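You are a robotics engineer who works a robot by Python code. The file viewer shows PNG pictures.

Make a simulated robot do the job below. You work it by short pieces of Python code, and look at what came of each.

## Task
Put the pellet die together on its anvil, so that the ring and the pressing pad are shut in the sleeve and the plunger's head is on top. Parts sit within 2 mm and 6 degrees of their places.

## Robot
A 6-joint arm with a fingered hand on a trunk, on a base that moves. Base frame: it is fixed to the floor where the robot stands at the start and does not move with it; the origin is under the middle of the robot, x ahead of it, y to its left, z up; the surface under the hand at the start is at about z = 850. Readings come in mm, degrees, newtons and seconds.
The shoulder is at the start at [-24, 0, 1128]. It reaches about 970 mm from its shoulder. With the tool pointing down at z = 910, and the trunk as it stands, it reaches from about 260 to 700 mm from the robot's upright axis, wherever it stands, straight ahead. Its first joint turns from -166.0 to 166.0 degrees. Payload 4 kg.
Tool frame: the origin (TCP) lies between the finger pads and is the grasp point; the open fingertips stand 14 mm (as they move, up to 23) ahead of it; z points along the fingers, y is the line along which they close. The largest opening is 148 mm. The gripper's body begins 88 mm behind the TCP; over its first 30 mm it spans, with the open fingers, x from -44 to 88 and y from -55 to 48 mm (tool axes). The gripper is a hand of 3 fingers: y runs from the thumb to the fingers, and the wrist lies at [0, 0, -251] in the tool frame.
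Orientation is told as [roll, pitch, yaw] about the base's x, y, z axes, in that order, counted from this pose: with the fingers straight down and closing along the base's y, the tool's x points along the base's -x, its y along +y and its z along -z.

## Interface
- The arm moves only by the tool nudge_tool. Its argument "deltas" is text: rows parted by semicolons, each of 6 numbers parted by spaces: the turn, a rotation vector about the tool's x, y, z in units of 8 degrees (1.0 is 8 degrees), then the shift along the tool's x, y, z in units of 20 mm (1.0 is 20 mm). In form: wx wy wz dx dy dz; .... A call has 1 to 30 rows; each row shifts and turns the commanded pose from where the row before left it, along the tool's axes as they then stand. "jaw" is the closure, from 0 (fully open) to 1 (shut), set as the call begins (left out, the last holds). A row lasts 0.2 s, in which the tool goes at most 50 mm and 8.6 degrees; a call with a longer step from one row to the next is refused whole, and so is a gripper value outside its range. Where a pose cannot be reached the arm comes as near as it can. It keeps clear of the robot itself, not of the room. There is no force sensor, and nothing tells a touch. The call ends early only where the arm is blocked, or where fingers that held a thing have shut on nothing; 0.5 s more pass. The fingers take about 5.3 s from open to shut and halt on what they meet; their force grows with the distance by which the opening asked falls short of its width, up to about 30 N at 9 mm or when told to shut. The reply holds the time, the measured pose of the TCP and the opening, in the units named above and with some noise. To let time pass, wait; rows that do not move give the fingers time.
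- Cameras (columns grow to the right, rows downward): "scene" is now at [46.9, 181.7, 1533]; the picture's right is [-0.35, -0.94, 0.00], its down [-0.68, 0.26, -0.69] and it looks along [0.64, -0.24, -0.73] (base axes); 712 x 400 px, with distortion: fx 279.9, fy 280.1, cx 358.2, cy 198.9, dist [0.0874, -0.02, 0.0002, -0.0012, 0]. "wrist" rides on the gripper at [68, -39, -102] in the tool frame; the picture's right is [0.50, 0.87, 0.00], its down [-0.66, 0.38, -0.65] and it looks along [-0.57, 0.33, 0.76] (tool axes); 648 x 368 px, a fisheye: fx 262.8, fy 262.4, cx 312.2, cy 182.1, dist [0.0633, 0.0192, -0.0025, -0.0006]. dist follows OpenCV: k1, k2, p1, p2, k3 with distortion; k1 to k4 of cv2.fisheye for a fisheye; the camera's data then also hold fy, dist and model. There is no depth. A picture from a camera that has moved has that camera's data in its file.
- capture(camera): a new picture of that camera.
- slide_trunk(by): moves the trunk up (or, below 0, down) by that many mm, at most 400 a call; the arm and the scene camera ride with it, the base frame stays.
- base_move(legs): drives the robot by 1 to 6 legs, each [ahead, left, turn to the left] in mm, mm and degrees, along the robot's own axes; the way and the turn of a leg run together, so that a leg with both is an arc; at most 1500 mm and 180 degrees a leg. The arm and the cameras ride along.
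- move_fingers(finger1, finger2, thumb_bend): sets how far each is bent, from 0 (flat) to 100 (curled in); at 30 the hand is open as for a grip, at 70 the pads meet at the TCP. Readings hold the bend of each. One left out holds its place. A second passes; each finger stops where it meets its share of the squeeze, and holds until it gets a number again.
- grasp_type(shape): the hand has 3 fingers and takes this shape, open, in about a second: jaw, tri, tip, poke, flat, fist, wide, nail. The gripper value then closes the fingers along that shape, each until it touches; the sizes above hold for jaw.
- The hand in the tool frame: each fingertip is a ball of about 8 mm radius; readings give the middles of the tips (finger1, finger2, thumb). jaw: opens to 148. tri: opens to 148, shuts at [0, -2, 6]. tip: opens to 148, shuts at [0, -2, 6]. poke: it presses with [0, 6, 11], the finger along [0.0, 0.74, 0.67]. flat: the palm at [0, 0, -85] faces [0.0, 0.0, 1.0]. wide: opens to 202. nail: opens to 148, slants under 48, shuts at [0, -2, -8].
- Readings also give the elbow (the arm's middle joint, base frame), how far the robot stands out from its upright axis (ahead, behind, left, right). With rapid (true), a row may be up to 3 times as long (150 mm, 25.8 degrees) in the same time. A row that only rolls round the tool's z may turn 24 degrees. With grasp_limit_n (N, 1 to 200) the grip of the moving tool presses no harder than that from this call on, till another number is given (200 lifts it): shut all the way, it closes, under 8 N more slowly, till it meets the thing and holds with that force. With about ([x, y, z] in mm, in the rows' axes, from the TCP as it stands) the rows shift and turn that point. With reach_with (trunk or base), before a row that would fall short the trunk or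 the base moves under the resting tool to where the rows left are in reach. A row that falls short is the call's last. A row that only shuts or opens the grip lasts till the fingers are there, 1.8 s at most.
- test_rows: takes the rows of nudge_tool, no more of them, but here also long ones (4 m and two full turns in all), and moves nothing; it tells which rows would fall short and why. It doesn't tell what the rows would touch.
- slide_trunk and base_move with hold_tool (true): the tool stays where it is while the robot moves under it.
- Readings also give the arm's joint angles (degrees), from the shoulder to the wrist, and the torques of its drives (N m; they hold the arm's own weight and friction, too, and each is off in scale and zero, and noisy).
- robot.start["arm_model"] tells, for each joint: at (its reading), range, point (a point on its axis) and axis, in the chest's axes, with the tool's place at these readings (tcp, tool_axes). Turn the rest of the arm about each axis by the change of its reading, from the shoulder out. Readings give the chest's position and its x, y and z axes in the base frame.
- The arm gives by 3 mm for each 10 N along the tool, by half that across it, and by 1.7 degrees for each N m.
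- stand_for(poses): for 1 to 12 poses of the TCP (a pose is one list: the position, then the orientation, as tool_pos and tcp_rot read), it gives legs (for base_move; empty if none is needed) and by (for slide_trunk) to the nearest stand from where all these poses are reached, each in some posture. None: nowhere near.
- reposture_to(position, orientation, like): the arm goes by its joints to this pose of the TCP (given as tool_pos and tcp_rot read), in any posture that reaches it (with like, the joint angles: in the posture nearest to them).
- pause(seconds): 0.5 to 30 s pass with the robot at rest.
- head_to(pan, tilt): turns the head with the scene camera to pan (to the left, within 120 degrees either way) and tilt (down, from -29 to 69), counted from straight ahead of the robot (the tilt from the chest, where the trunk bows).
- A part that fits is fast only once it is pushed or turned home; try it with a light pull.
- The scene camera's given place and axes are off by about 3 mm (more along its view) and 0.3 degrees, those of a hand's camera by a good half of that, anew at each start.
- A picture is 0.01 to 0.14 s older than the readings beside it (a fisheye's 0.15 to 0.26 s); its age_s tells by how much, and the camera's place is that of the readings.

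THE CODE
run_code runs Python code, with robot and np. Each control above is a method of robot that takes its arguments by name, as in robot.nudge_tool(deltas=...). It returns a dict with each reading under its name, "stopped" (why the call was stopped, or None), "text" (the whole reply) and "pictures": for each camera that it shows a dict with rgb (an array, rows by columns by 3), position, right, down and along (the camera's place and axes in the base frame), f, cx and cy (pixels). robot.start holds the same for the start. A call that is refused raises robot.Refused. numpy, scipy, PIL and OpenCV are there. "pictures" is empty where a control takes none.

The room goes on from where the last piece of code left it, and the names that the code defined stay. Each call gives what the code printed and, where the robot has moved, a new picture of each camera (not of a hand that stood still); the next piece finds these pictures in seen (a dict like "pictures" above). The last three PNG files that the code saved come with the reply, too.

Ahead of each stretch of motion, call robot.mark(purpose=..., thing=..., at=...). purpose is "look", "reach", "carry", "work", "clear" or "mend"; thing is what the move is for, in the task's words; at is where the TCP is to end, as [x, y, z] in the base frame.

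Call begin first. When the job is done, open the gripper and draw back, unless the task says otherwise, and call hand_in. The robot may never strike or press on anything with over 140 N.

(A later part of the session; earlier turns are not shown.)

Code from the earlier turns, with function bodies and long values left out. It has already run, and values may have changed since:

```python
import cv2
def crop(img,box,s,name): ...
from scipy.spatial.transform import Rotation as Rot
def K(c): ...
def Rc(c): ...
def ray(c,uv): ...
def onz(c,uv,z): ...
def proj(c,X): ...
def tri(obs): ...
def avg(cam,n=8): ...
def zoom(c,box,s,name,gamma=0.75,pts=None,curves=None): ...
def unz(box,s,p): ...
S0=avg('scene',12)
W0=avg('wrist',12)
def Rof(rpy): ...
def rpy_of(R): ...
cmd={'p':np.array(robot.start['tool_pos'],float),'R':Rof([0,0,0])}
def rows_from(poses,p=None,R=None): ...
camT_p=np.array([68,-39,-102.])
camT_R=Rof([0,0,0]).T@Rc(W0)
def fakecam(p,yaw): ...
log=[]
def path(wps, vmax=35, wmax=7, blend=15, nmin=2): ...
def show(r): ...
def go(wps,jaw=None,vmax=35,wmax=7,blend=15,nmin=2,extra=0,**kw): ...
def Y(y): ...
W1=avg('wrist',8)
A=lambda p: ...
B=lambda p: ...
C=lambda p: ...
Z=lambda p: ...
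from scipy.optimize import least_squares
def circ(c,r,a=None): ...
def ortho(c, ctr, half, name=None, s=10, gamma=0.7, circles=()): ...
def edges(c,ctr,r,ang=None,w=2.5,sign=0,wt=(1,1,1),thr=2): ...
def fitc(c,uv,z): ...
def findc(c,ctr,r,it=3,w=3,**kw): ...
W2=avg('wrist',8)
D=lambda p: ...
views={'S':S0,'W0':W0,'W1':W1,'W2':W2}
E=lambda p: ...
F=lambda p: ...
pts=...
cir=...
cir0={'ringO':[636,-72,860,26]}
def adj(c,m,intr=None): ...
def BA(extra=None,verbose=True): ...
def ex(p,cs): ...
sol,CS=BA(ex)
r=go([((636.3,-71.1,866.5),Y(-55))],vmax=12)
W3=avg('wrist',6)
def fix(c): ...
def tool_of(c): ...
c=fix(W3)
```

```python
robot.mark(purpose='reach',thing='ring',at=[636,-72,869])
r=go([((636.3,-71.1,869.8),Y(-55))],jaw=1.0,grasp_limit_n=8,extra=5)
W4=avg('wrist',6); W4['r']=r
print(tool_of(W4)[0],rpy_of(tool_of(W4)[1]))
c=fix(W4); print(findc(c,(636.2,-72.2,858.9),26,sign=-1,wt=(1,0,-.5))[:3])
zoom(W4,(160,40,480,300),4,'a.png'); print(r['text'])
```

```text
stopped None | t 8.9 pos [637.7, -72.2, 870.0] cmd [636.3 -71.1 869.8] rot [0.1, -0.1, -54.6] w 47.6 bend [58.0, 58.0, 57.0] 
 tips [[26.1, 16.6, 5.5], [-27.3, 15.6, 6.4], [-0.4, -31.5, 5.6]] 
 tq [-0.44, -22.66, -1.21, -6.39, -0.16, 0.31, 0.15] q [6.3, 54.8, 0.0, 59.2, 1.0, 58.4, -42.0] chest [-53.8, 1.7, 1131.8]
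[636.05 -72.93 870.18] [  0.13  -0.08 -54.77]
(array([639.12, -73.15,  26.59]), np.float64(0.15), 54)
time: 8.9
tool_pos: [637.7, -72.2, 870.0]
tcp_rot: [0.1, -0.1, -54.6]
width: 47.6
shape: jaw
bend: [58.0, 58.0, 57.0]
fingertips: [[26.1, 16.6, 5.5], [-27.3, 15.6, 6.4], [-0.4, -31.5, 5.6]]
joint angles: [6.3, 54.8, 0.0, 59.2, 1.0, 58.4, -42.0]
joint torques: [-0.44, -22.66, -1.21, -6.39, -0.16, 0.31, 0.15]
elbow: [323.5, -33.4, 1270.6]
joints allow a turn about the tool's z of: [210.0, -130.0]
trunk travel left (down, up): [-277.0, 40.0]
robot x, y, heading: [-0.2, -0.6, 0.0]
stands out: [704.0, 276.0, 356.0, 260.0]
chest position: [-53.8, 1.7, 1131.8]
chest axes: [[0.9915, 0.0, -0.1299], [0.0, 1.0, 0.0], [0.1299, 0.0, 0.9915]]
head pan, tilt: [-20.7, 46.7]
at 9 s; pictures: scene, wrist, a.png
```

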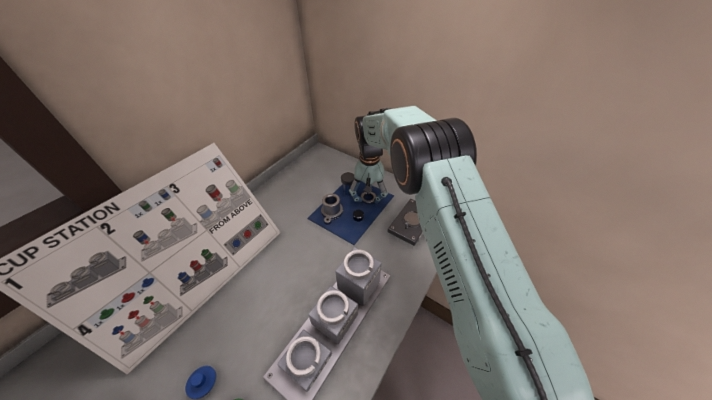

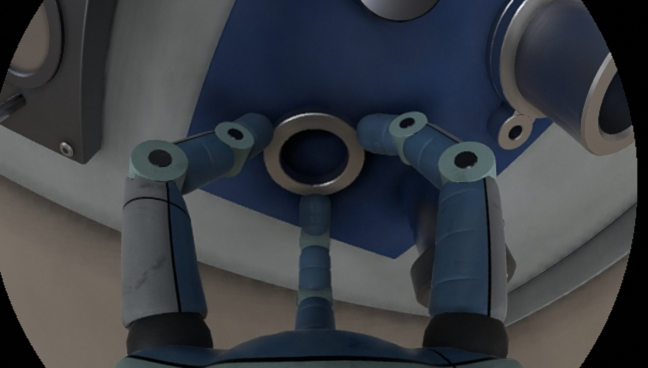

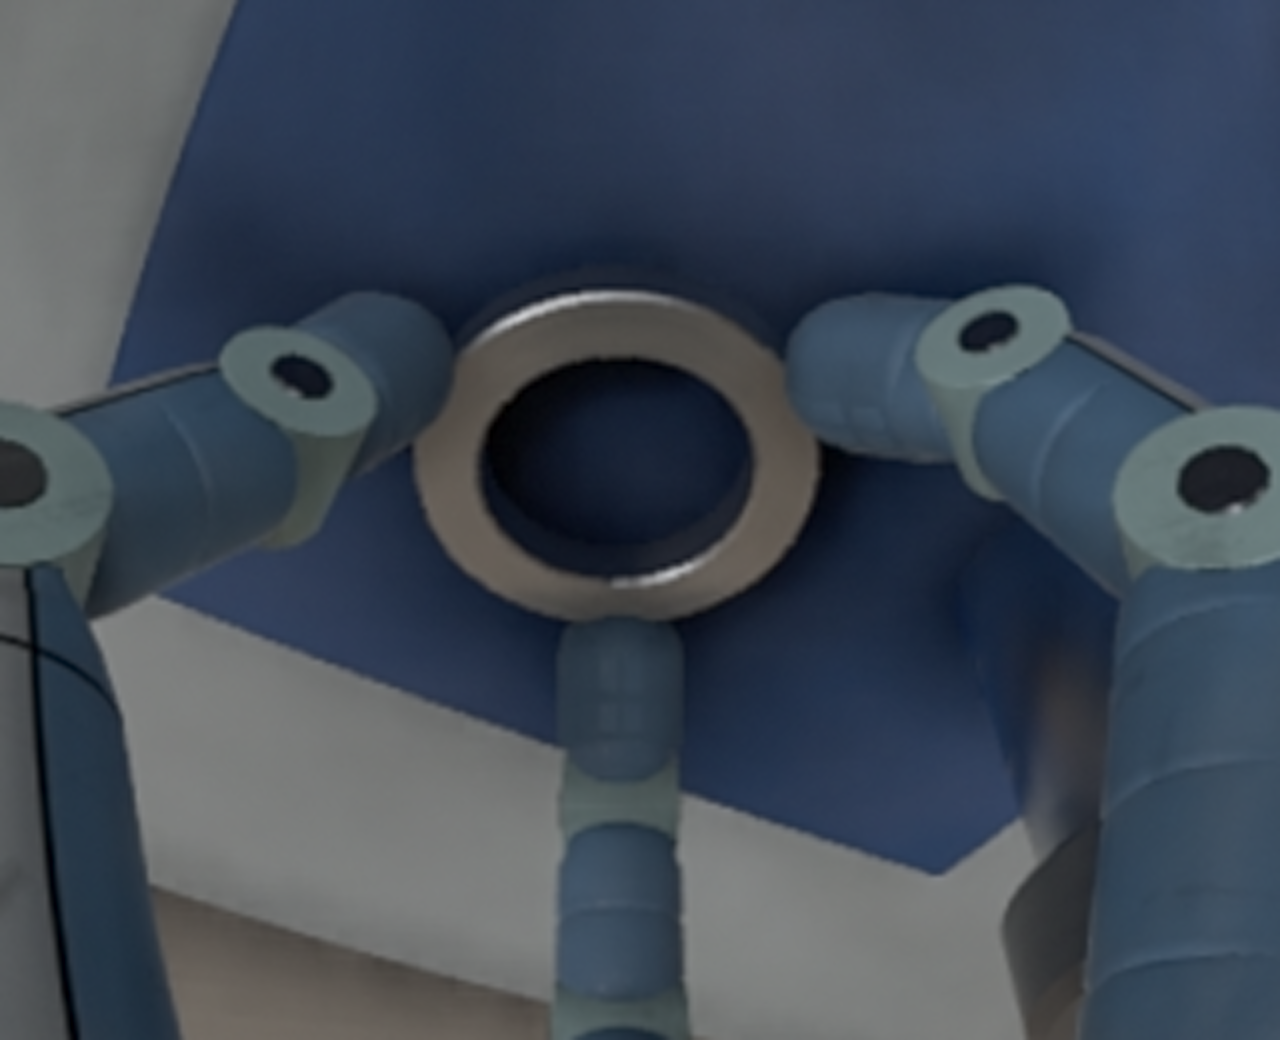

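```python
robot.mark(purpose='carry',thing='ring',at=[636,-72,892])
r=go([((636.3,-71.1,893),Y(-55))],vmax=8)
W5=avg('wrist',6); W5['r']=r
print(tool_of(W5)[0],rpy_of(tool_of(W5)[1]))
zoom(W5,(160,40,480,300),4,'a.png')
```

```text
stopped stopped in row 4: the held thing left the tool; the commanded pose is now the measured one | t 10.1 pos [636.1, -73.0, 893.3] cmd [636.3 -71.1 893. ] rot [0.1, 0.0, -54.6] w 29.1 bend [64.0, 64.0, 62.0] 
 tips [[16.4, 10.5, 4.5], [-17.9, 10.1, 5.0], [-0.1, -23.0, 5.1]] 
 tq [-0.64, -24.42, -1.21, -7.88, -0.11, 0.1, 0.13] q [6.3, 52.8, 0.0, 59.3, 1.0, 60.4, -42.0] chest [-53.8, 1.7, 1131.8]
[635.67 -72.26 892.55] [  0.09   0.11 -54.74]
at 11 s; pictures: scene, wrist, a.png
```

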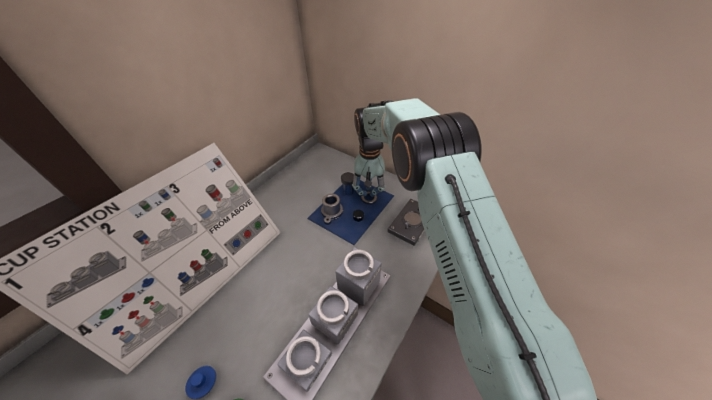

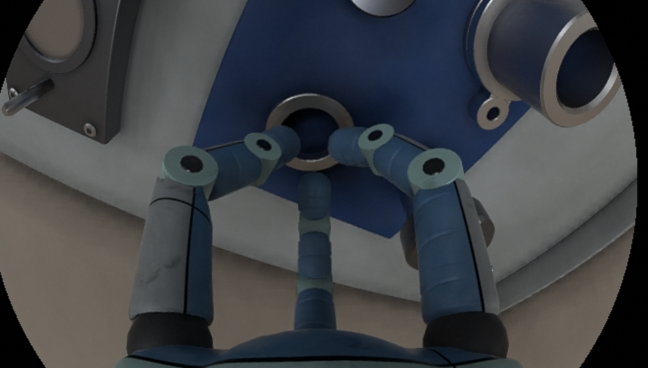

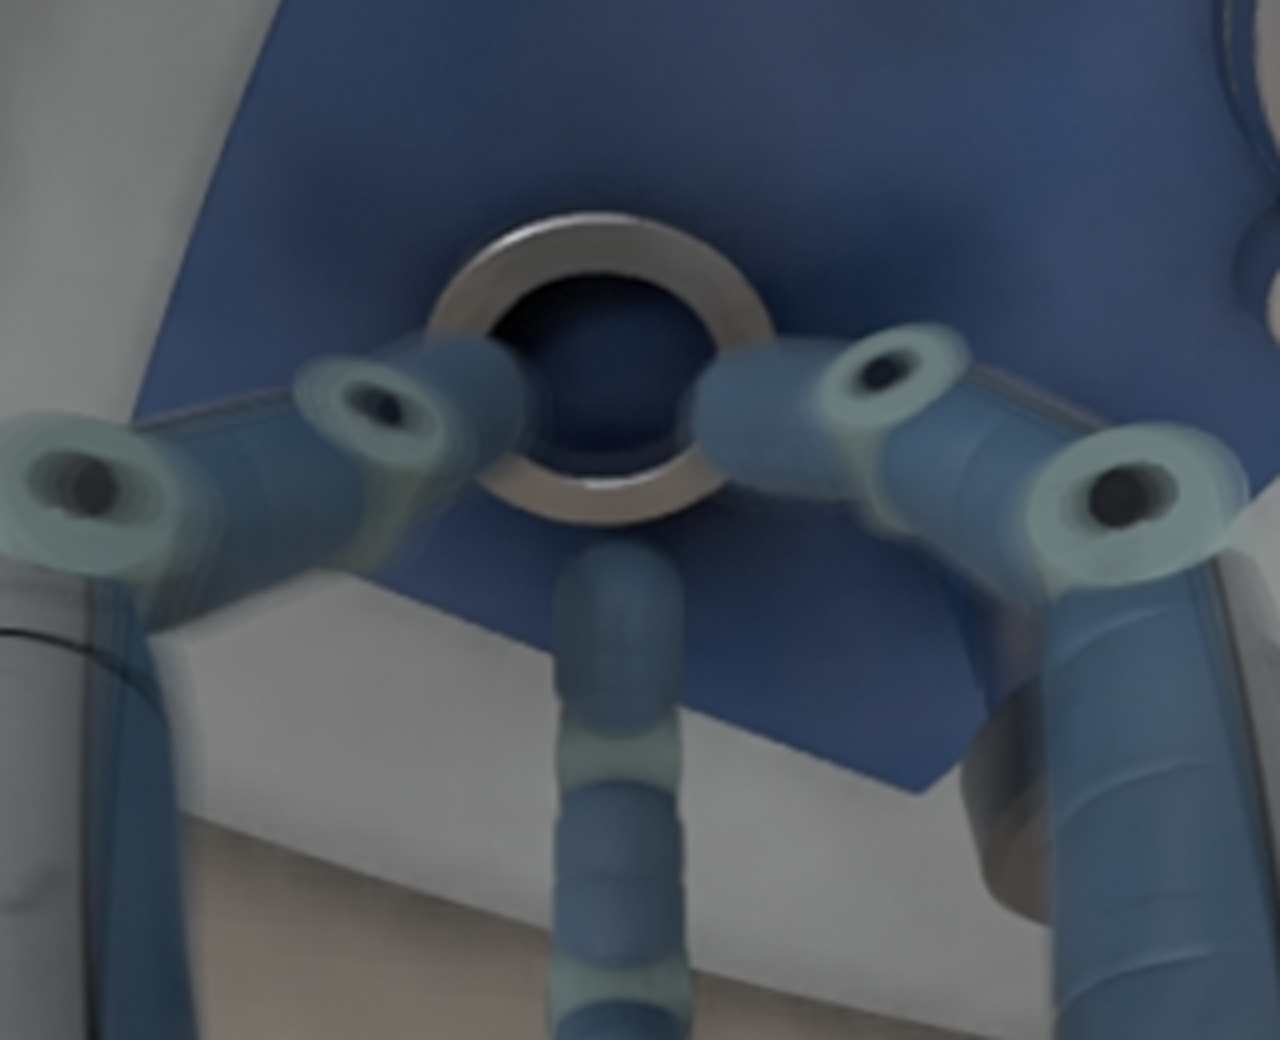

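```python
W5=avg('wrist',8); W5['r']=r
print(tool_of(W5)[0],W5['sd'],W3['sd'],W4['sd'],W2['sd'],W1['sd'])
def ball(c,X,rad):
    d=X-c['position']; L=np.linalg.norm(d); d/=L; u=np.cross(d,[0,0,1]); u/=np.linalg.norm(u); v=np.cross(d,u); a=np.linspace(0,2*np.pi,40)
    return proj(c,X+rad*(np.outer(np.cos(a),u)+np.outer(np.sin(a),v)))
for nm,W in (('a.png',W3),('b.png',W4)):
    c=fix(W); p,R=tool_of(W)
    cv=[ball(c,p+R@np.array(t),8) for t in W['r']['fingertips']]
    zoom(W,(200,80,440,260),5,nm,gamma=.5,curves=cv)
S5=avg('scene',8); zoom(S5,(300,140,445,250),8,'c.png')
for W in (W2,W3,W4,W5):
    c=fix(W); print([findc(c,(636.2,-72.2,z),26,sign=-1,wt=(1,0,-.5))[0] for z in (859,863)])
```

```text
[635.61 -72.25 892.62] [0. 0. 0.] [0. 0. 0.] [0. 0. 0.] [0. 0. 0.] [0. 0. 0.]
[array([635.56, -71.7 ,  25.89]), array([633.66, -70.81,  25.14])]
[array([637.16, -72.23,  26.29]), array([634.62, -71.06,  25.35])]
[array([639.06, -73.12,  26.57]), array([636.49, -71.95,  25.64])]
[array([636.58, -74.07,  26.43]), array([634.47, -73.05,  25.64])]
at 11 s; pictures: a.png, b.png, c.png
```

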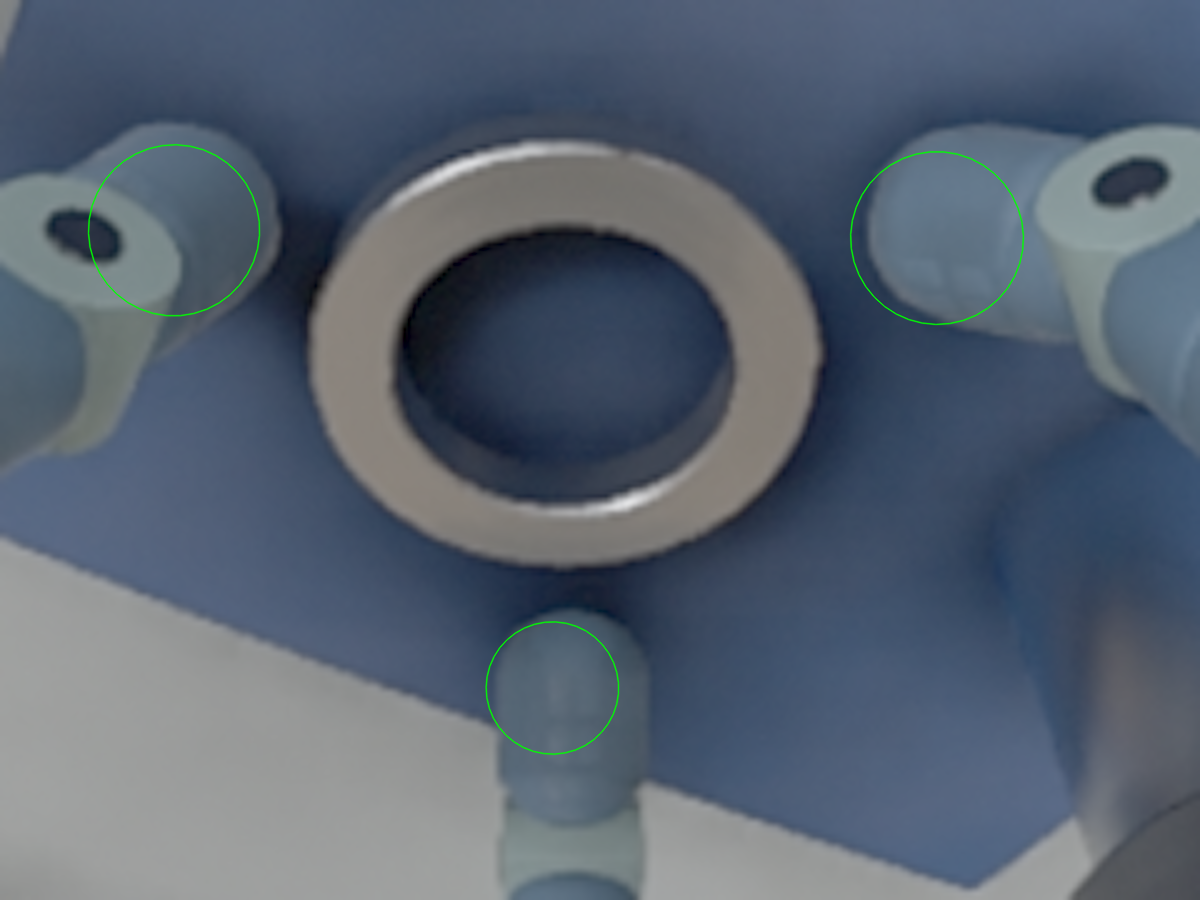

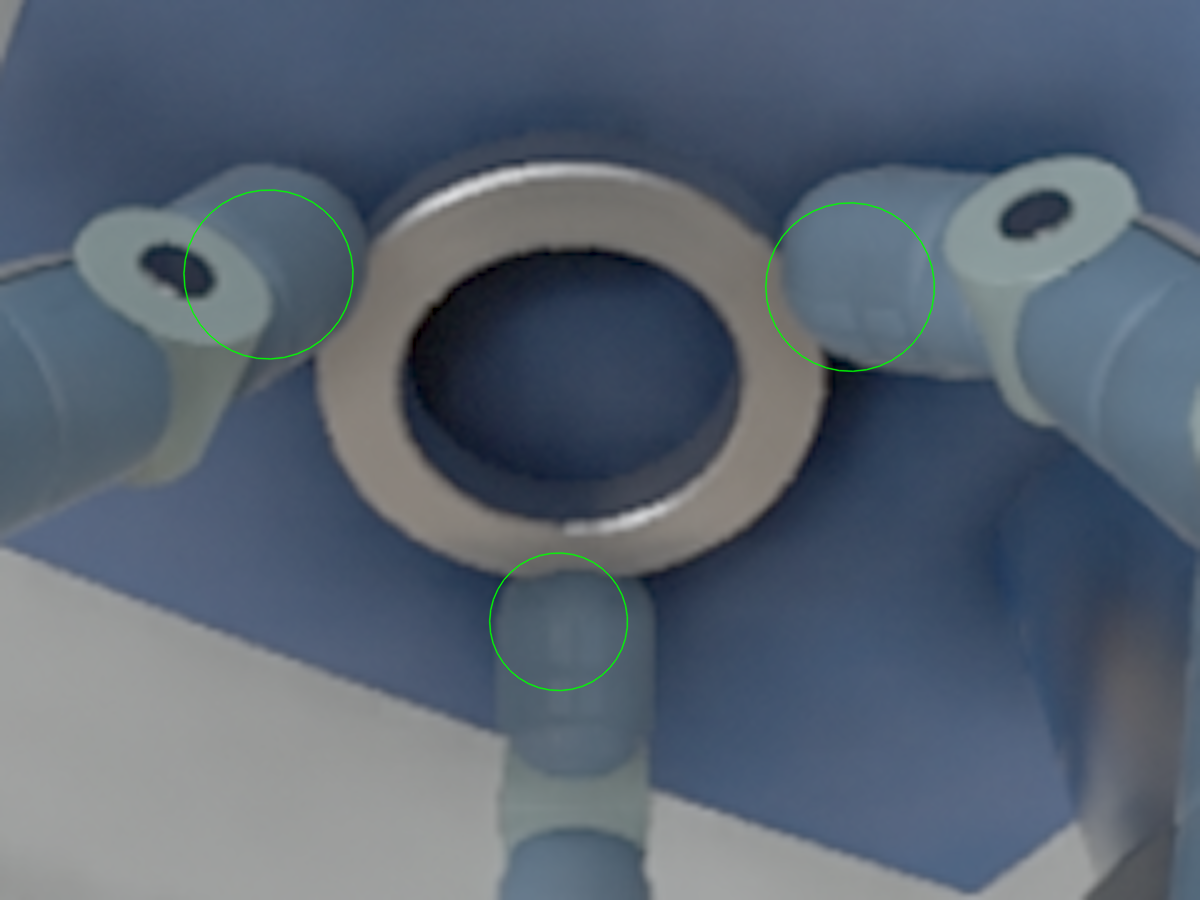

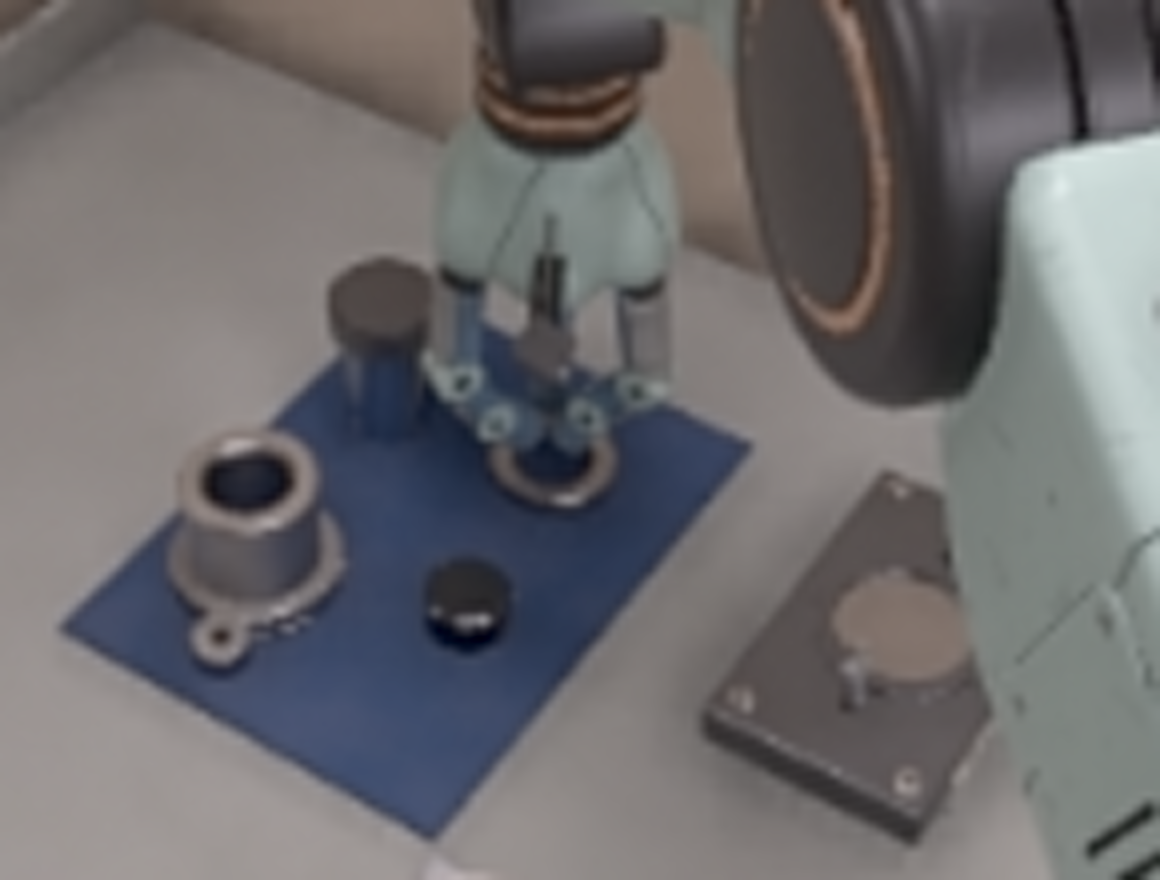

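```python
def hub(W,uv,lat=10):
    c=fix(W); p,R=tool_of(W); d=R.T@ray(c,np.array(uv)-[3.8,-2.7])[0]; o=R.T@(c['position']-p)
    e=np.array([np.cos(np.radians(30)),np.sin(np.radians(30)),0]); n=np.array([e[1],-e[0],0])
    X=o+d*(lat-o@n)/(d@n); return round(X@e,1),round(X[2],1)
print('open',hub(W1,(502,158),11),hub(W1,(484,98),9))
print('67',hub(W2,(483,158),11),hub(W2,(426,116),9))
print('grip',hub(W4,(465.5,159.5),11),hub(W4,(407,122.5),9))
for z in (905,910,915,920):
    print(z,onz(CS['W0'],Z((759,727)),z),onz(CS['S'],C((249,319)),z))
zoom(W4,(245,100,385,210),9,'a.png',gamma=.5)
print(log[-1][2]['text'])
```

```text
open (np.float64(64.8), np.float64(-50.6)) (np.float64(76.4), np.float64(-18.4))
67 (np.float64(60.4), np.float64(-47.7)) (np.float64(53.9), np.float64(-14.0))
grip (np.float64(55.9), np.float64(-45.6)) (np.float64(46.2), np.float64(-12.8))
905 [623.11  57.83 905.  ] [624.85  57.27 905.  ]
910 [618.83  58.97 910.  ] [620.26  58.26 910.  ]
915 [614.55  60.11 915.  ] [615.67  59.25 915.  ]
920 [610.27  61.25 920.  ] [611.08  60.24 920.  ]
time: 10.1
tool_pos: [636.1, -73.0, 893.3]
tcp_rot: [0.1, 0.0, -54.6]
width: 29.1
shape: jaw
bend: [64.0, 64.0, 62.0]
fingertips: [[16.4, 10.5, 4.5], [-17.9, 10.1, 5.0], [-0.1, -23.0, 5.1]]
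joint angles: [6.3, 52.8, 0.0, 59.3, 1.0, 60.4, -42.0]
joint torques: [-0.64, -24.42, -1.21, -7.88, -0.11, 0.1, 0.13]
elbow: [317.1, -36.4, 1281.5]
joints allow a turn about the tool's z of: [210.0, -130.0]
trunk travel left (down, up): [-277.0, 40.0]
robot x, y, heading: [-0.2, -0.6, 0.0]
stands out: [697.0, 276.0, 356.0, 260.0]
chest position: [-53.8, 1.7, 1131.8]
chest axes: [[0.9915, 0.0, -0.1299], [0.0, 1.0, 0.0], [0.1299, 0.0, 0.9915]]
head pan, tilt: [-20.7, 46.7]
stopped in row 4: the held thing left the tool; the commanded pose is now the measured one
at 11 s; pictures: a.png
```

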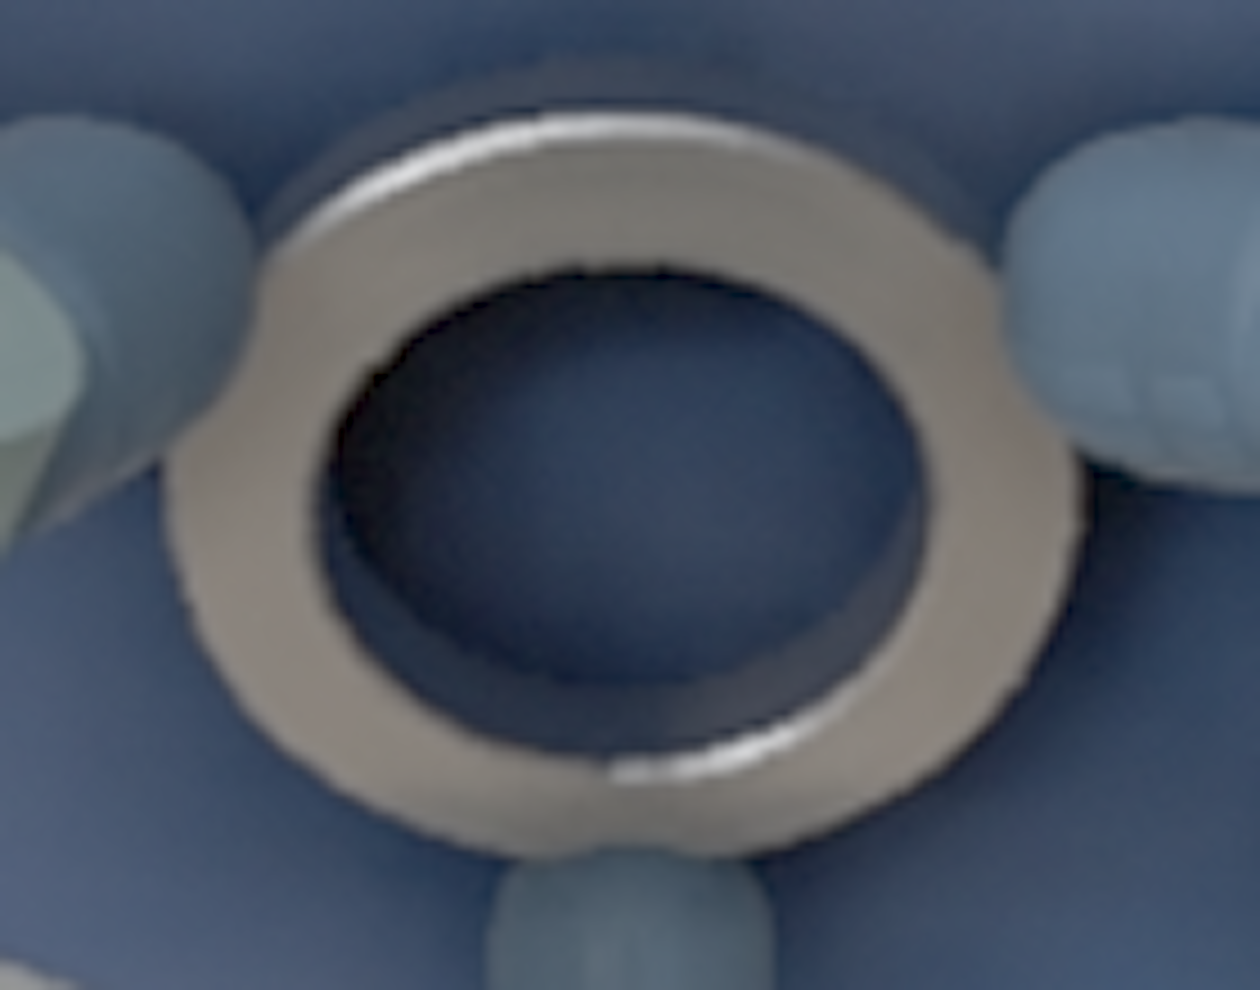

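```python
cmd['p']=np.array([635.9,-72.6,893.0]); cmd['R']=Rof([0.1,0.05,-54.7])
robot.mark(purpose='mend',thing='ring',at=[636,-73,885])
r=robot.grasp_type(shape='nail'); show(r)
r=go([((636,-73.3,884),Y(-55))],jaw=0.60,grasp_limit_n=30,extra=14)
W6=avg('wrist',6); W6['r']=r
print(tool_of(W6)[0],rpy_of(tool_of(W6)[1]))
zoom(W6,(160,40,480,300),4,'a.png',gamma=.6)
```

```text
stopped None | t 11.8 pos [636.2, -73.0, 893.3] cmd [635.9 -72.6 893. ] rot [0.0, 0.0, -54.6] w 138.2 bend [31.0, 31.0, 33.0] 
 tips [[69.3, 39.4, 7.1], [-69.4, 40.1, 6.9], [0.2, -79.3, 7.3]] 
 tq [-0.38, -24.79, -1.25, -7.84, -0.14, 0.03, 0.13] q [6.3, 52.8, 0.0, 59.3, 1.0, 60.5, -42.0] chest [-53.7, 1.7, 1131.8]
stopped None | t 15.2 pos [634.9, -72.1, 884.4] cmd [636.  -73.3 884. ] rot [0.0, 0.0, -54.6] w 58.7 bend [56.0, 56.0, 46.0] 
 tips [[33.0, 19.2, -1.6], [-31.9, 19.4, -1.3], [-0.7, -37.1, -1.2]] 
 tq [-0.47, -24.99, -1.26, -7.57, -0.13, 0.03, 0.11] q [6.3, 53.5, 0.0, 59.4, 1.0, 59.7, -42.1] chest [-53.7, 1.7, 1131.8]
[635.46 -72.46 884.52] [  0.05   0.01 -54.75]
at 15 s; pictures: scene, wrist, a.png
```

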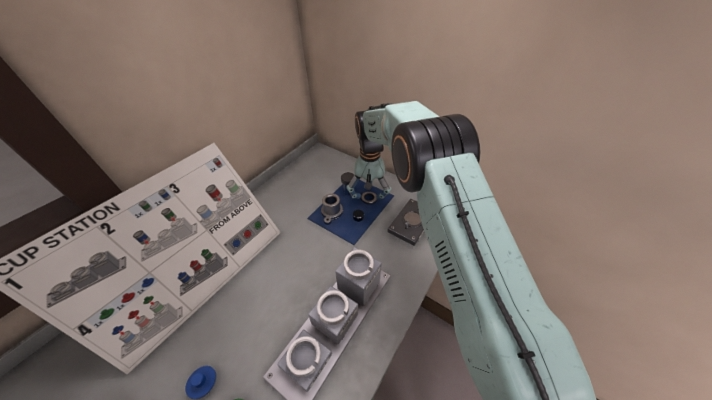

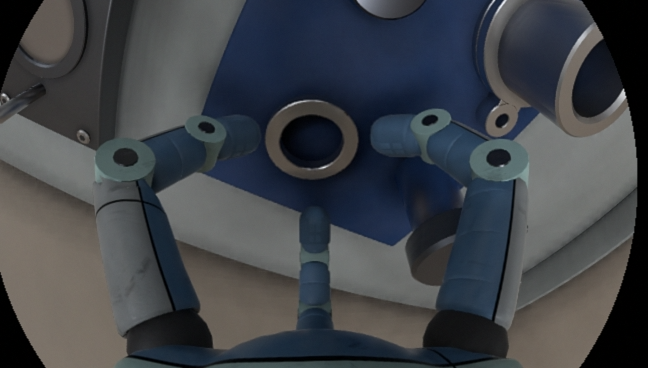

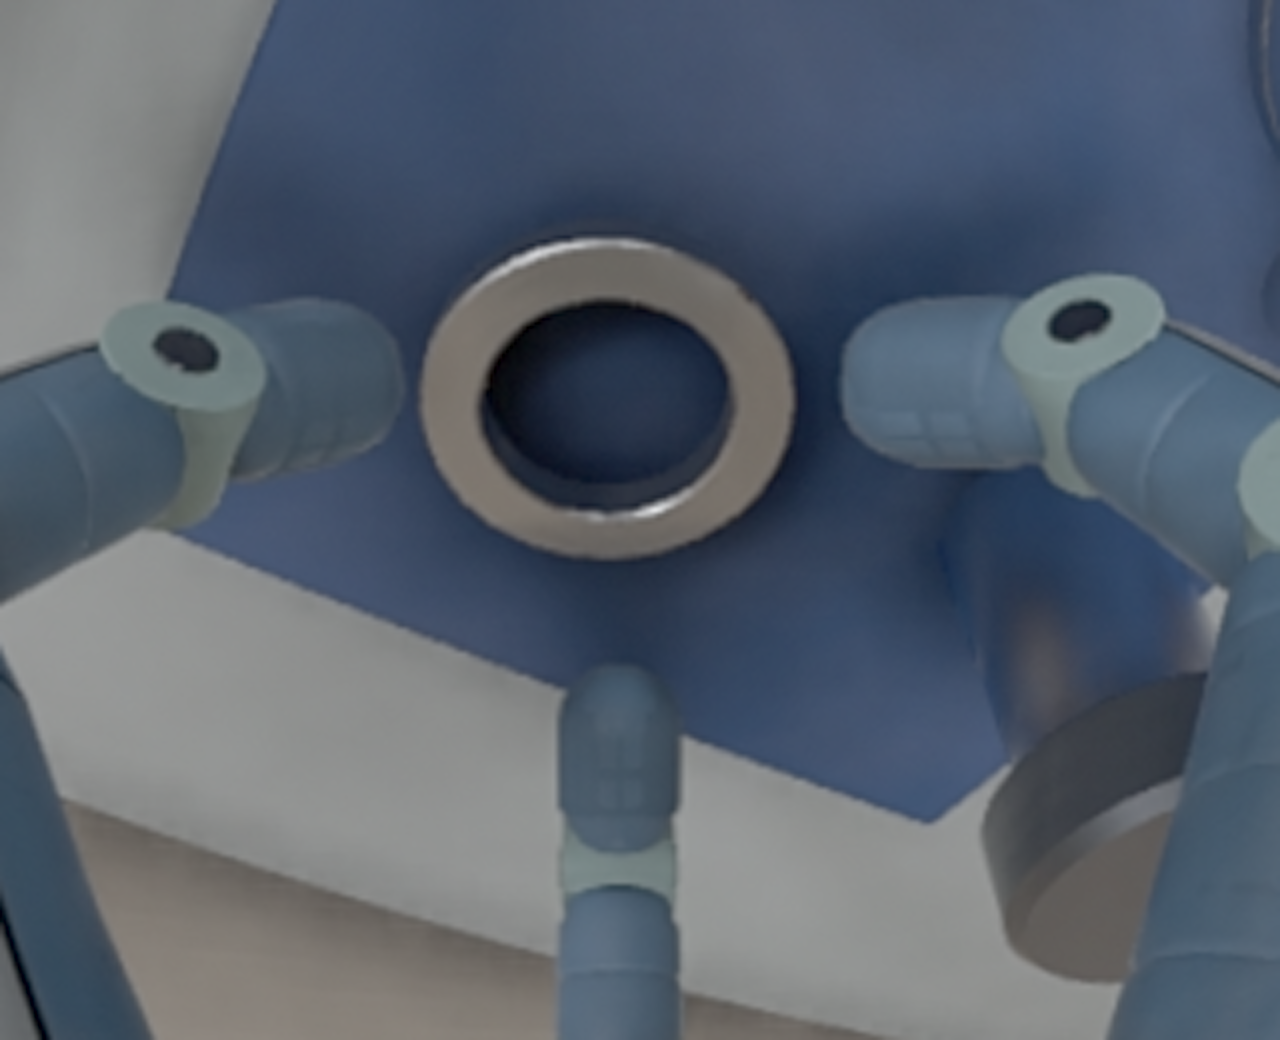

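```python
G=lambda p:unz((160,40),4,p); H=lambda p:unz((200,80),5,p)
views.update({'W3':W3,'W6':W6})
pts['mat4'].update({'W3':H((973,889)),'W6':G((931,825))})
cir['ringO']['W3']=findc(W3,(637,-72,859),26,sign=-1,wt=(1,0,-.5))[3]
cir['ring2']={'W6':findc(W6,(636,-74,859),26,sign=-1,wt=(1,0,-.5))[3]}; cir0['ring2']=[636,-74,859,26]
# fingertip outlines: (tip radius, tip z, left finger's right edge u, right finger's left edge u, right finger's middle v, far finger's middle u, far finger's top v)
tipobs=[(41.3,6.0,D((384,0))[0],D((856,0))[0],D((0,422))[1],D((618,0))[0],D((0,730))[1]),
        (37.4,-1.4,G((403,0))[0],G((841,0))[0],G((0,382))[1],G((620,0))[0],G((0,663))[1])]
def tipres(p):
    c=adj(fakecam((0,0,0),0),p['mw'],p['iw']); R=Y(0); o=[]
    for rr,z,ul,ur,vr,um,vm in tipobs:
        T=lambda a:R@np.array([rr*np.cos(np.radians(a)),rr*np.sin(np.radians(a)),z])
        bl,br,bm=ball(c,T(-90),8),ball(c,T(30),8),ball(c,T(150),8)
        o+=[bl[:,0].max()-ul,br[:,0].min()-ur,(br[:,1].min()+br[:,1].max())/2-vr,(bm[:,0].min()+bm[:,0].max())/2-um,bm[:,1].min()-vm]
    return np.array(o)
def ex2(p,cs): return ex(p,cs)+list(tipres(p)/1.0)+[(p['ring2'][2]-p['ringO'][2])/.05,(p['ring2'][3]-p['ringO'][3])/.03]
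sol,CS=BA(ex2); print(tipres(sol))
print('ring in tool', Y(-55).T@(sol['ring2'][:3]-tool_of(adj(W6,sol['vW6']))[0]), tool_of(adj(W6,sol['vW6']))[0], tool_of(adj(W3,sol['vW3']))[0])
```

```text
cost 40.94114739074334
mw [-1.27  0.89  0.59  0.19 -0.05 -0.12] +- [0.34 0.42 0.88 0.15 0.13 0.11] 
ms [ 0.2  -1.37 -2.24 -0.19 -0.12 -0.29] +- [2.41 2.49 3.1  0.19 0.18 0.17] 
iw [0.24 0.16 0.58] +- [0.23 0.61 0.63] 
is [-0.07  0.15 -0.19] +- [0.28 0.65 0.66] 
vW0 [ 0.01  0.03 -0.01  0.01  0.02  0.  ] +- [0.38 0.38 0.39 0.07 0.07 0.06] 
vW1 [ 0.42 -0.15 -0.    0.03  0.01  0.05] +- [0.39 0.35 0.35 0.07 0.07 0.07] 
vW2 [ 0.06  1.01 -0.44 -0.12  0.02 -0.04] +- [0.29 0.38 0.33 0.09 0.07 0.06] 
vW3 [-0.12 -0.05 -0.    0.02  0.02 -0.03] +- [0.29 0.31 0.32 0.07 0.07 0.08] 
vW6 [-0.32 -0.5   0.58  0.08 -0.06 -0.  ] +- [0.37 0.4  0.43 0.08 0.08 0.08] 
mat1 [479.63  33.83 852.18] +- [0.69 0.5  1.08] {'S': [-0.1, 0.0], 'W0': [-0.2, -0.1], 'W1': [0.1, -0.0]}
mat2 [ 619.07 -160.54  852.16] +- [0.98 0.68 1.09] {'S': [0.0, 0.1], 'W0': [0.0, -0.4], 'W1': [0.1, 0.3]}
mat3 [625.23 137.53 852.23] +- [1.03 0.7  1.09] {'S': [-0.2, -0.3], 'W0': [0.1, 0.0], 'W1': [-0.2, -0.2]}
mat4 [764.91 -55.99 852.18] +- [1.42 0.59 1.09] {'W1': [-0.1, -0.0], 'W2': [-0.0, 0.0], 'W3': [0.3, 0.1], 'W6': [-0.2, -0.1]}
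sc1 [486.89 -90.96 871.28] +- [0.6  0.48 0.96] {'S': [0.1, -0.2], 'W0': [0.2, -0.1], 'W1': [0.0, 0.0]}
sc2 [ 561.71 -195.4   871.25] +- [0.66 0.65 0.96] {'S': [0.1, 0.1], 'W0': [0.3, 0.1], 'W1': [0.0, -0.0], 'W2': [-0.1, 0.1]}
sc3 [ 505.56 -234.93  871.3 ] +- [0.69 0.78 0.97] {'S': [0.0, 0.1], 'W1': [0.2, -0.6], 'W2': [-0.0, 0.4]}
pin2top [ 522.42 -198.8   904.16] +- [0.64 0.65 0.91] {'W0': [-0.3, 0.2], 'W1': [-0.2, 0.2], 'W2': [0.1, -0.3]}
pin1top [ 471.27 -127.57  903.94] +- [0.6  0.52 1.04] {'S': [0.2, -0.7], 'W1': [0.0, -0.1]}
ear1 [587.45  81.14 863.72] +- [1.55 0.69 2.15] {'S': [0.2, 0.3], 'W0': [0.0, 0.2]}
ear2 [661.52  33.59 863.71] +- [1.66 1.23 2.15] {'W1': [-0.1, 0.1], 'W2': [0.0, -0.0]}
head [687.04 -21.07 921.33] +- [1.98 0.73 1.54] {'S': [-0.0, 0.3], 'W1': [-0.0, 0.1]}
ringO [635.68 -73.44 860.85  26.  ] +- [0.73 0.42 1.   0.14] 
ring2 [635.1  -74.89 860.86  26.02] +- [0.76 0.49 1.   0.14] 
[-0.18  0.65 -0.71 -0.03 -0.47  0.01 -0.34  0.65 -0.46  0.51]
ring in tool [-1.67 -1.21 22.79] [635.14 -72.83 883.65] [636.64 -72.58 869.72]
at 15 s; pictures: none, as the robot has not moved
```

```python
robot.mark(purpose='mend',thing='ring',at=[635,-75,860])
r=go([((635.8,-75.6,859.0),Y(-55))],vmax=10,extra=1)
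W7=avg('wrist',6); W7['r']=r
print(tool_of(W7)[0],rpy_of(tool_of(W7)[1]))
c=fix(W7); print(findc(c,(635,-75,860.9),26,sign=-1,wt=(1,0,-.5))[:3])
zoom(W7,(200,80,440,260),5,'a.png',gamma=.6)
```

```text
stopped None | t 16.4 pos [634.8, -73.7, 862.0] cmd [635.8 -75.6 859. ] rot [-0.1, 0.0, -54.8] w 58.6 bend [56.0, 56.0, 46.0] 
 tips [[33.0, 19.2, -1.6], [-31.9, 19.4, -1.3], [-0.3, -37.3, -2.1]] 
 tq [0.46, -21.44, -1.09, -6.16, -0.44, -0.47, 0.07] q [6.5, 55.7, 0.0, 58.9, 0.9, 58.2, -42.1] chest [-54.0, -0.8, 1131.8]
[633.87 -73.56 861.08] [ -0.15   0.1  -54.94]
(array([633.82, -73.99,  25.93]), np.float64(0.1), 60)
at 16 s; pictures: scene, wrist, a.png
```

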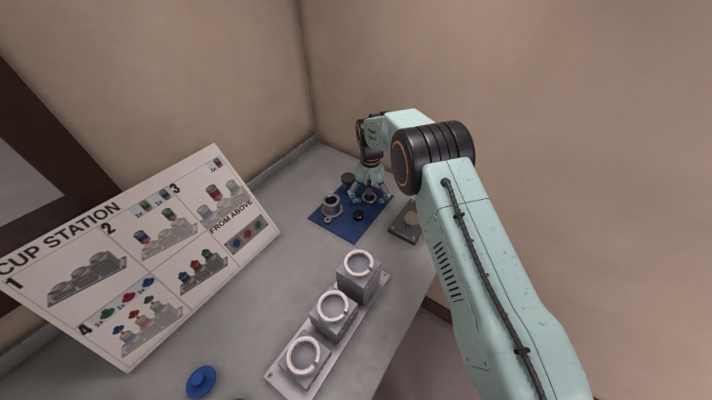

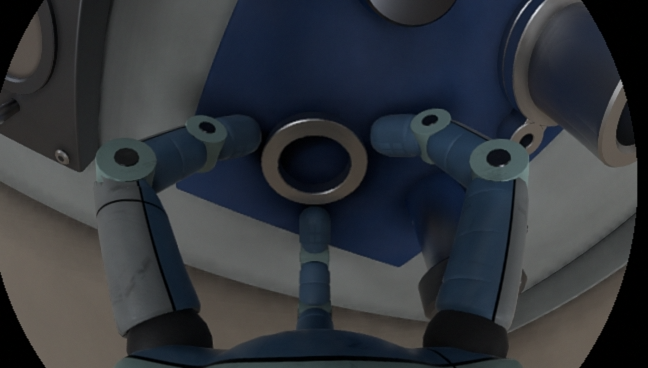

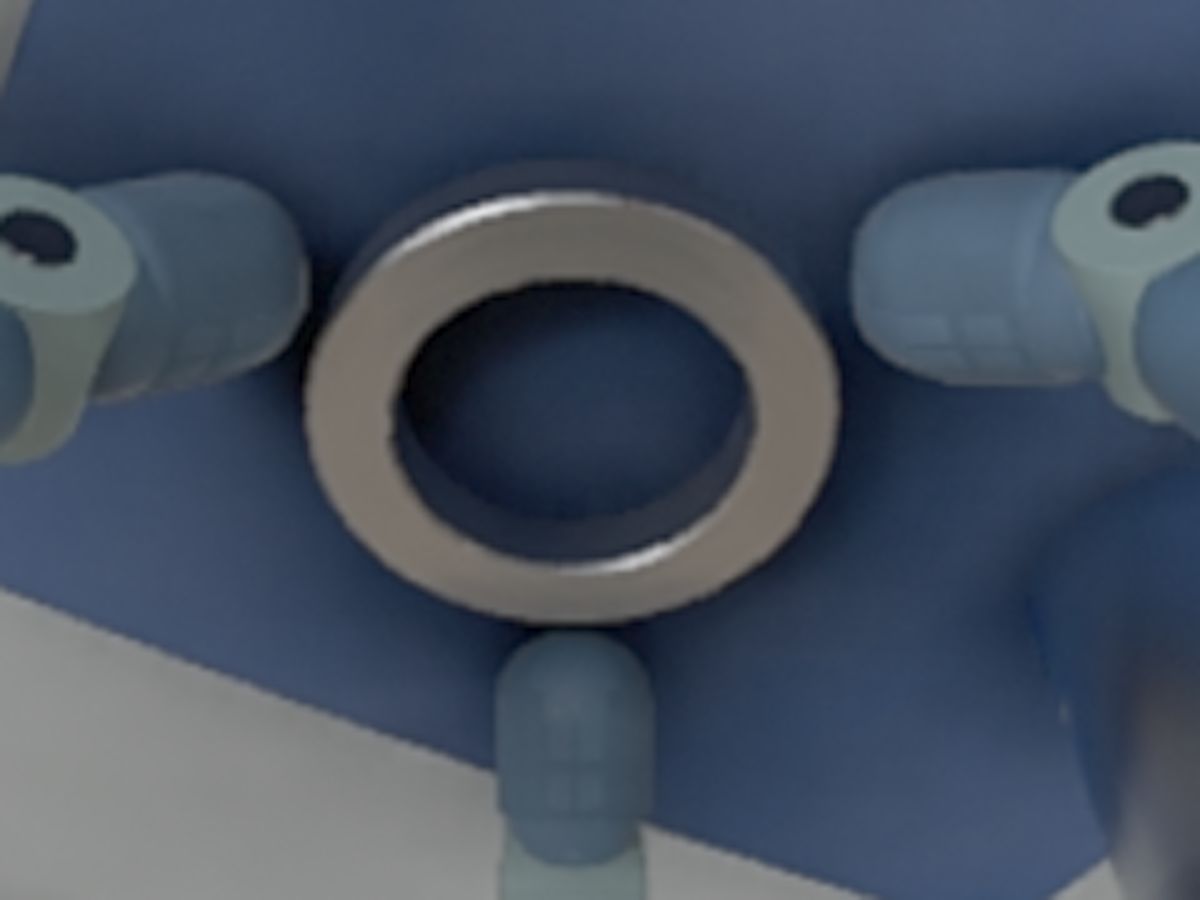

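```python
r=go([((635.2,-74.8,858.0),Y(-55))],jaw=1.0,grasp_limit_n=5,extra=7)
W8=avg('wrist',6); W8['r']=r
print(tool_of(W8)[0],rpy_of(tool_of(W8)[1]))
c=fix(W8); print(findc(c,(635,-75,860.9),26,sign=-1,wt=(1,0,-.5))[:3])
zoom(W8,(200,80,440,260),5,'a.png',gamma=.6)
```

```text
stopped None | t 19.0 pos [635.6, -75.2, 860.4] cmd [635.2 -74.8 858. ] rot [0.0, 0.0, -54.7] w 46.2 bend [62.0, 64.0, 44.0] 
 tips [[26.6, 15.2, -8.2], [-23.8, 13.7, -9.1], [-0.3, -32.0, -5.8]] 
 tq [-0.19, -22.97, -1.26, -6.17, -0.19, 0.12, 0.14] q [6.4, 55.7, 0.0, 59.1, 1.0, 57.7, -42.2] chest [-53.5, -1.0, 1131.7]
[635.   -73.95 860.29] [  0.12  -0.   -54.71]
(array([634.85, -74.68,  26.51]), np.float64(0.07), 46)
at 19 s; pictures: scene, wrist, a.png
```

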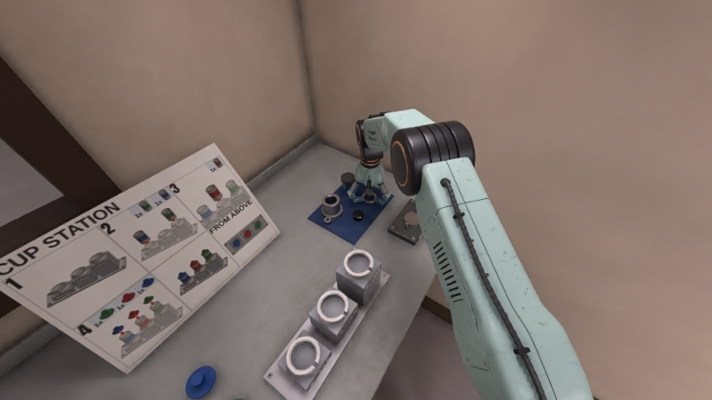

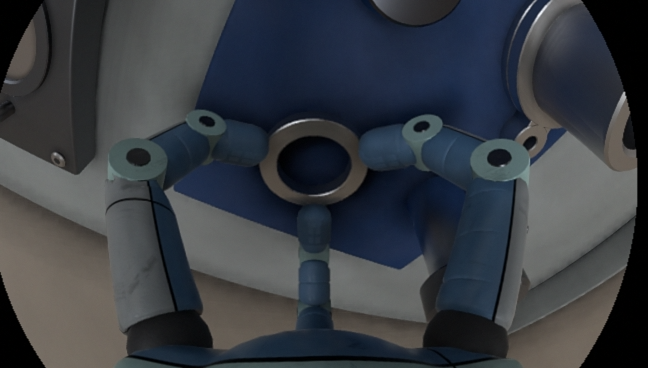

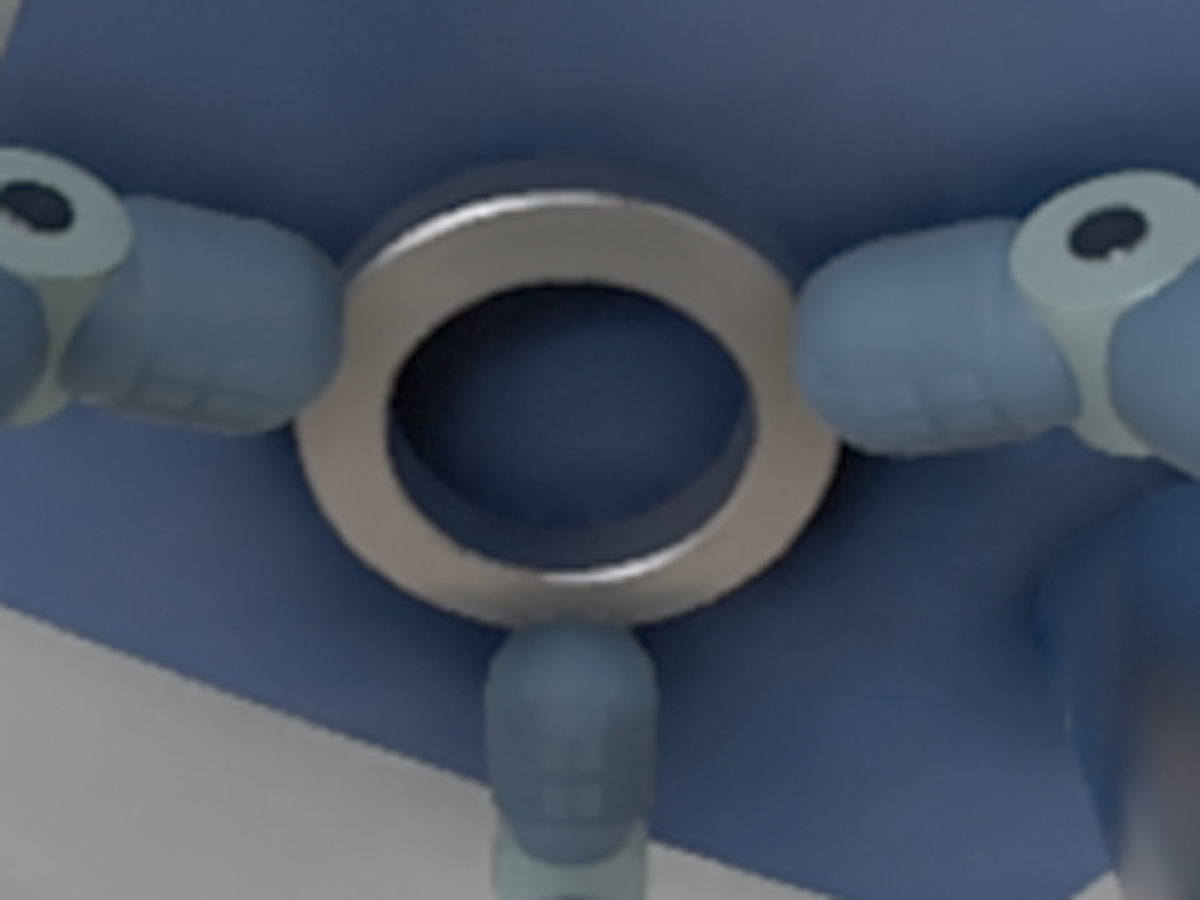

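```python
def gray_ortho(c,X,half,s=5):
    n=int(2*half*s); g=(np.arange(n)+.5)/s-half
    yy,xx=np.meshgrid(X[1]+g,X[0]+g)
    uv=proj(c,np.c_[xx.ravel(),yy.ravel(),np.full(n*n,X[2])]).reshape(n,n,2).astype(np.float32)
    return cv2.remap(c.get('rgbf',c['rgb']).astype(np.float32),uv[...,0],uv[...,1],cv2.INTER_CUBIC)[...,0]
def track(cref,cnew,X,half=7,srch=4,s=5):
    a=gray_ortho(cref,X,half,s); b=gray_ortho(cnew,X,half+srch,s)
    m=cv2.matchTemplate(b,a,cv2.TM_CCOEFF_NORMED); i,j=np.unravel_index(m.argmax(),m.shape)
    if i in(0,m.shape[0]-1) or j in(0,m.shape[1]-1): return None,0
    di=.5*(m[i-1,j]-m[i+1,j])/(m[i-1,j]-2*m[i,j]+m[i+1,j]); dj=.5*(m[i,j-1]-m[i,j+1])/(m[i,j-1]-2*m[i,j]+m[i,j+1])
    return proj(cnew,np.array(X)+[(i+di)/s-srch,(j+dj)/s-srch,0])[0],m.max()
def localize(W,refs,verbose=True):
    c=fix(W); ob=[]
    for cr,X in refs:
        uv,q=track(cr,c,X)
        if q>.85: ob.append((np.array(X),uv))
    def res(v):
        cc=adj(W,sol['mw']+v,sol['iw']); return np.concatenate([v/[.7,.7,.7,.08,.08,.08]]+[(proj(cc,X)[0]-uv)/.2 for X,uv in ob])
    f=least_squares(res,np.zeros(6),loss='soft_l1',f_scale=2)
    if verbose: print('n',len(ob),'v',f.x,'res',f.fun[6:]*.2)
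    return adj(W,sol['mw']+f.x,sol['iw']),tool_of(adj(W,f.x))
c7=fix(W7)
refs=[(CS['W1'],sol['mat2']),(CS['W2'],sol['mat4']),(CS['W2'],sol['sc2']),(CS['W2'],sol['ear2'])]
def fit5(c,uv,ctr,rad):
    def res(p):
        n=np.array([p[3],p[4],1.]); d=ray(c,uv); X=c['position']+d*(((p[:3]-c['position'])@n)/(d@n))[:,None]
        return np.linalg.norm(X-p[:3],axis=1)-rad
    f=least_squares(res,[*ctr,0,0],loss='soft_l1',f_scale=.1); f2=least_squares(lambda p:res(np.r_[p,0,0]),ctr,loss='soft_l1',f_scale=.1)
    return f.x[:3],np.degrees(f.x[3:]),'flat',f2.x
for W in (W3,W4,W7,W8):
    c,(p,R)=localize(W,refs); ang=[a for a in range(0,360,4) if min(abs((a-h+180)%360-180) for h in (95,-25,-145))>25]
    x,sd,n,e=findc(c,(635,-74.5,860.9),26,sign=-1,wt=(1,0,-.5),ang=ang)
    print(' tool',p,'ring',x,fit5(c,e,(635,-75,860.9),26.0))
```

```text
n 3 v [-0.34  0.01  0.27  0.01  0.01 -0.15] res [-0.08 -0.02  0.03  0.12  0.04 -0.1 ]
 tool [636.73 -72.9  869.55] ring [635.57 -73.69  26.  ] (array([636.03, -73.96, 860.11]), array([-1.21,  0.25]), 'flat', array([635.54, -73.67, 860.93]))
n 3 v [ 0.04 -1.26  1.33 -0.09  0.07 -0.05] res [ 0.04  0.32  0.1  -0.01 -0.08 -0.2 ]
 tool [636.2  -72.79 868.47] ring [636.74 -73.58  25.98] (array([637.21, -73.8 , 860.15]), array([-0.92,  0.29]), 'flat', array([636.77, -73.59, 860.85]))
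n 3 v [-0.56  0.66  0.99 -0.2   0.01 -0.15] res [ 0.28  0.27 -0.    0.03 -0.23 -0.12]
 tool [635.   -74.69 861.03] ring [634.88 -75.12  25.98] (array([635.22, -75.28, 860.39]), array([-0.6 ,  0.29]), 'flat', array([634.92, -75.13, 860.85]))
n 3 v [-1.03 -0.94  2.08 -0.07 -0.02 -0.08] res [ 0.27  0.17 -0.02 -0.02 -0.25 -0.08]
 tool [635.26 -75.26 858.2 ] ring [633.67 -75.35  26.  ] (array([633.86, -75.45, 860.6 ]), array([-0.44,  0.14]), 'flat', array([633.65, -75.35, 860.92]))
at 19 s; pictures: none, as the robot has not moved
```

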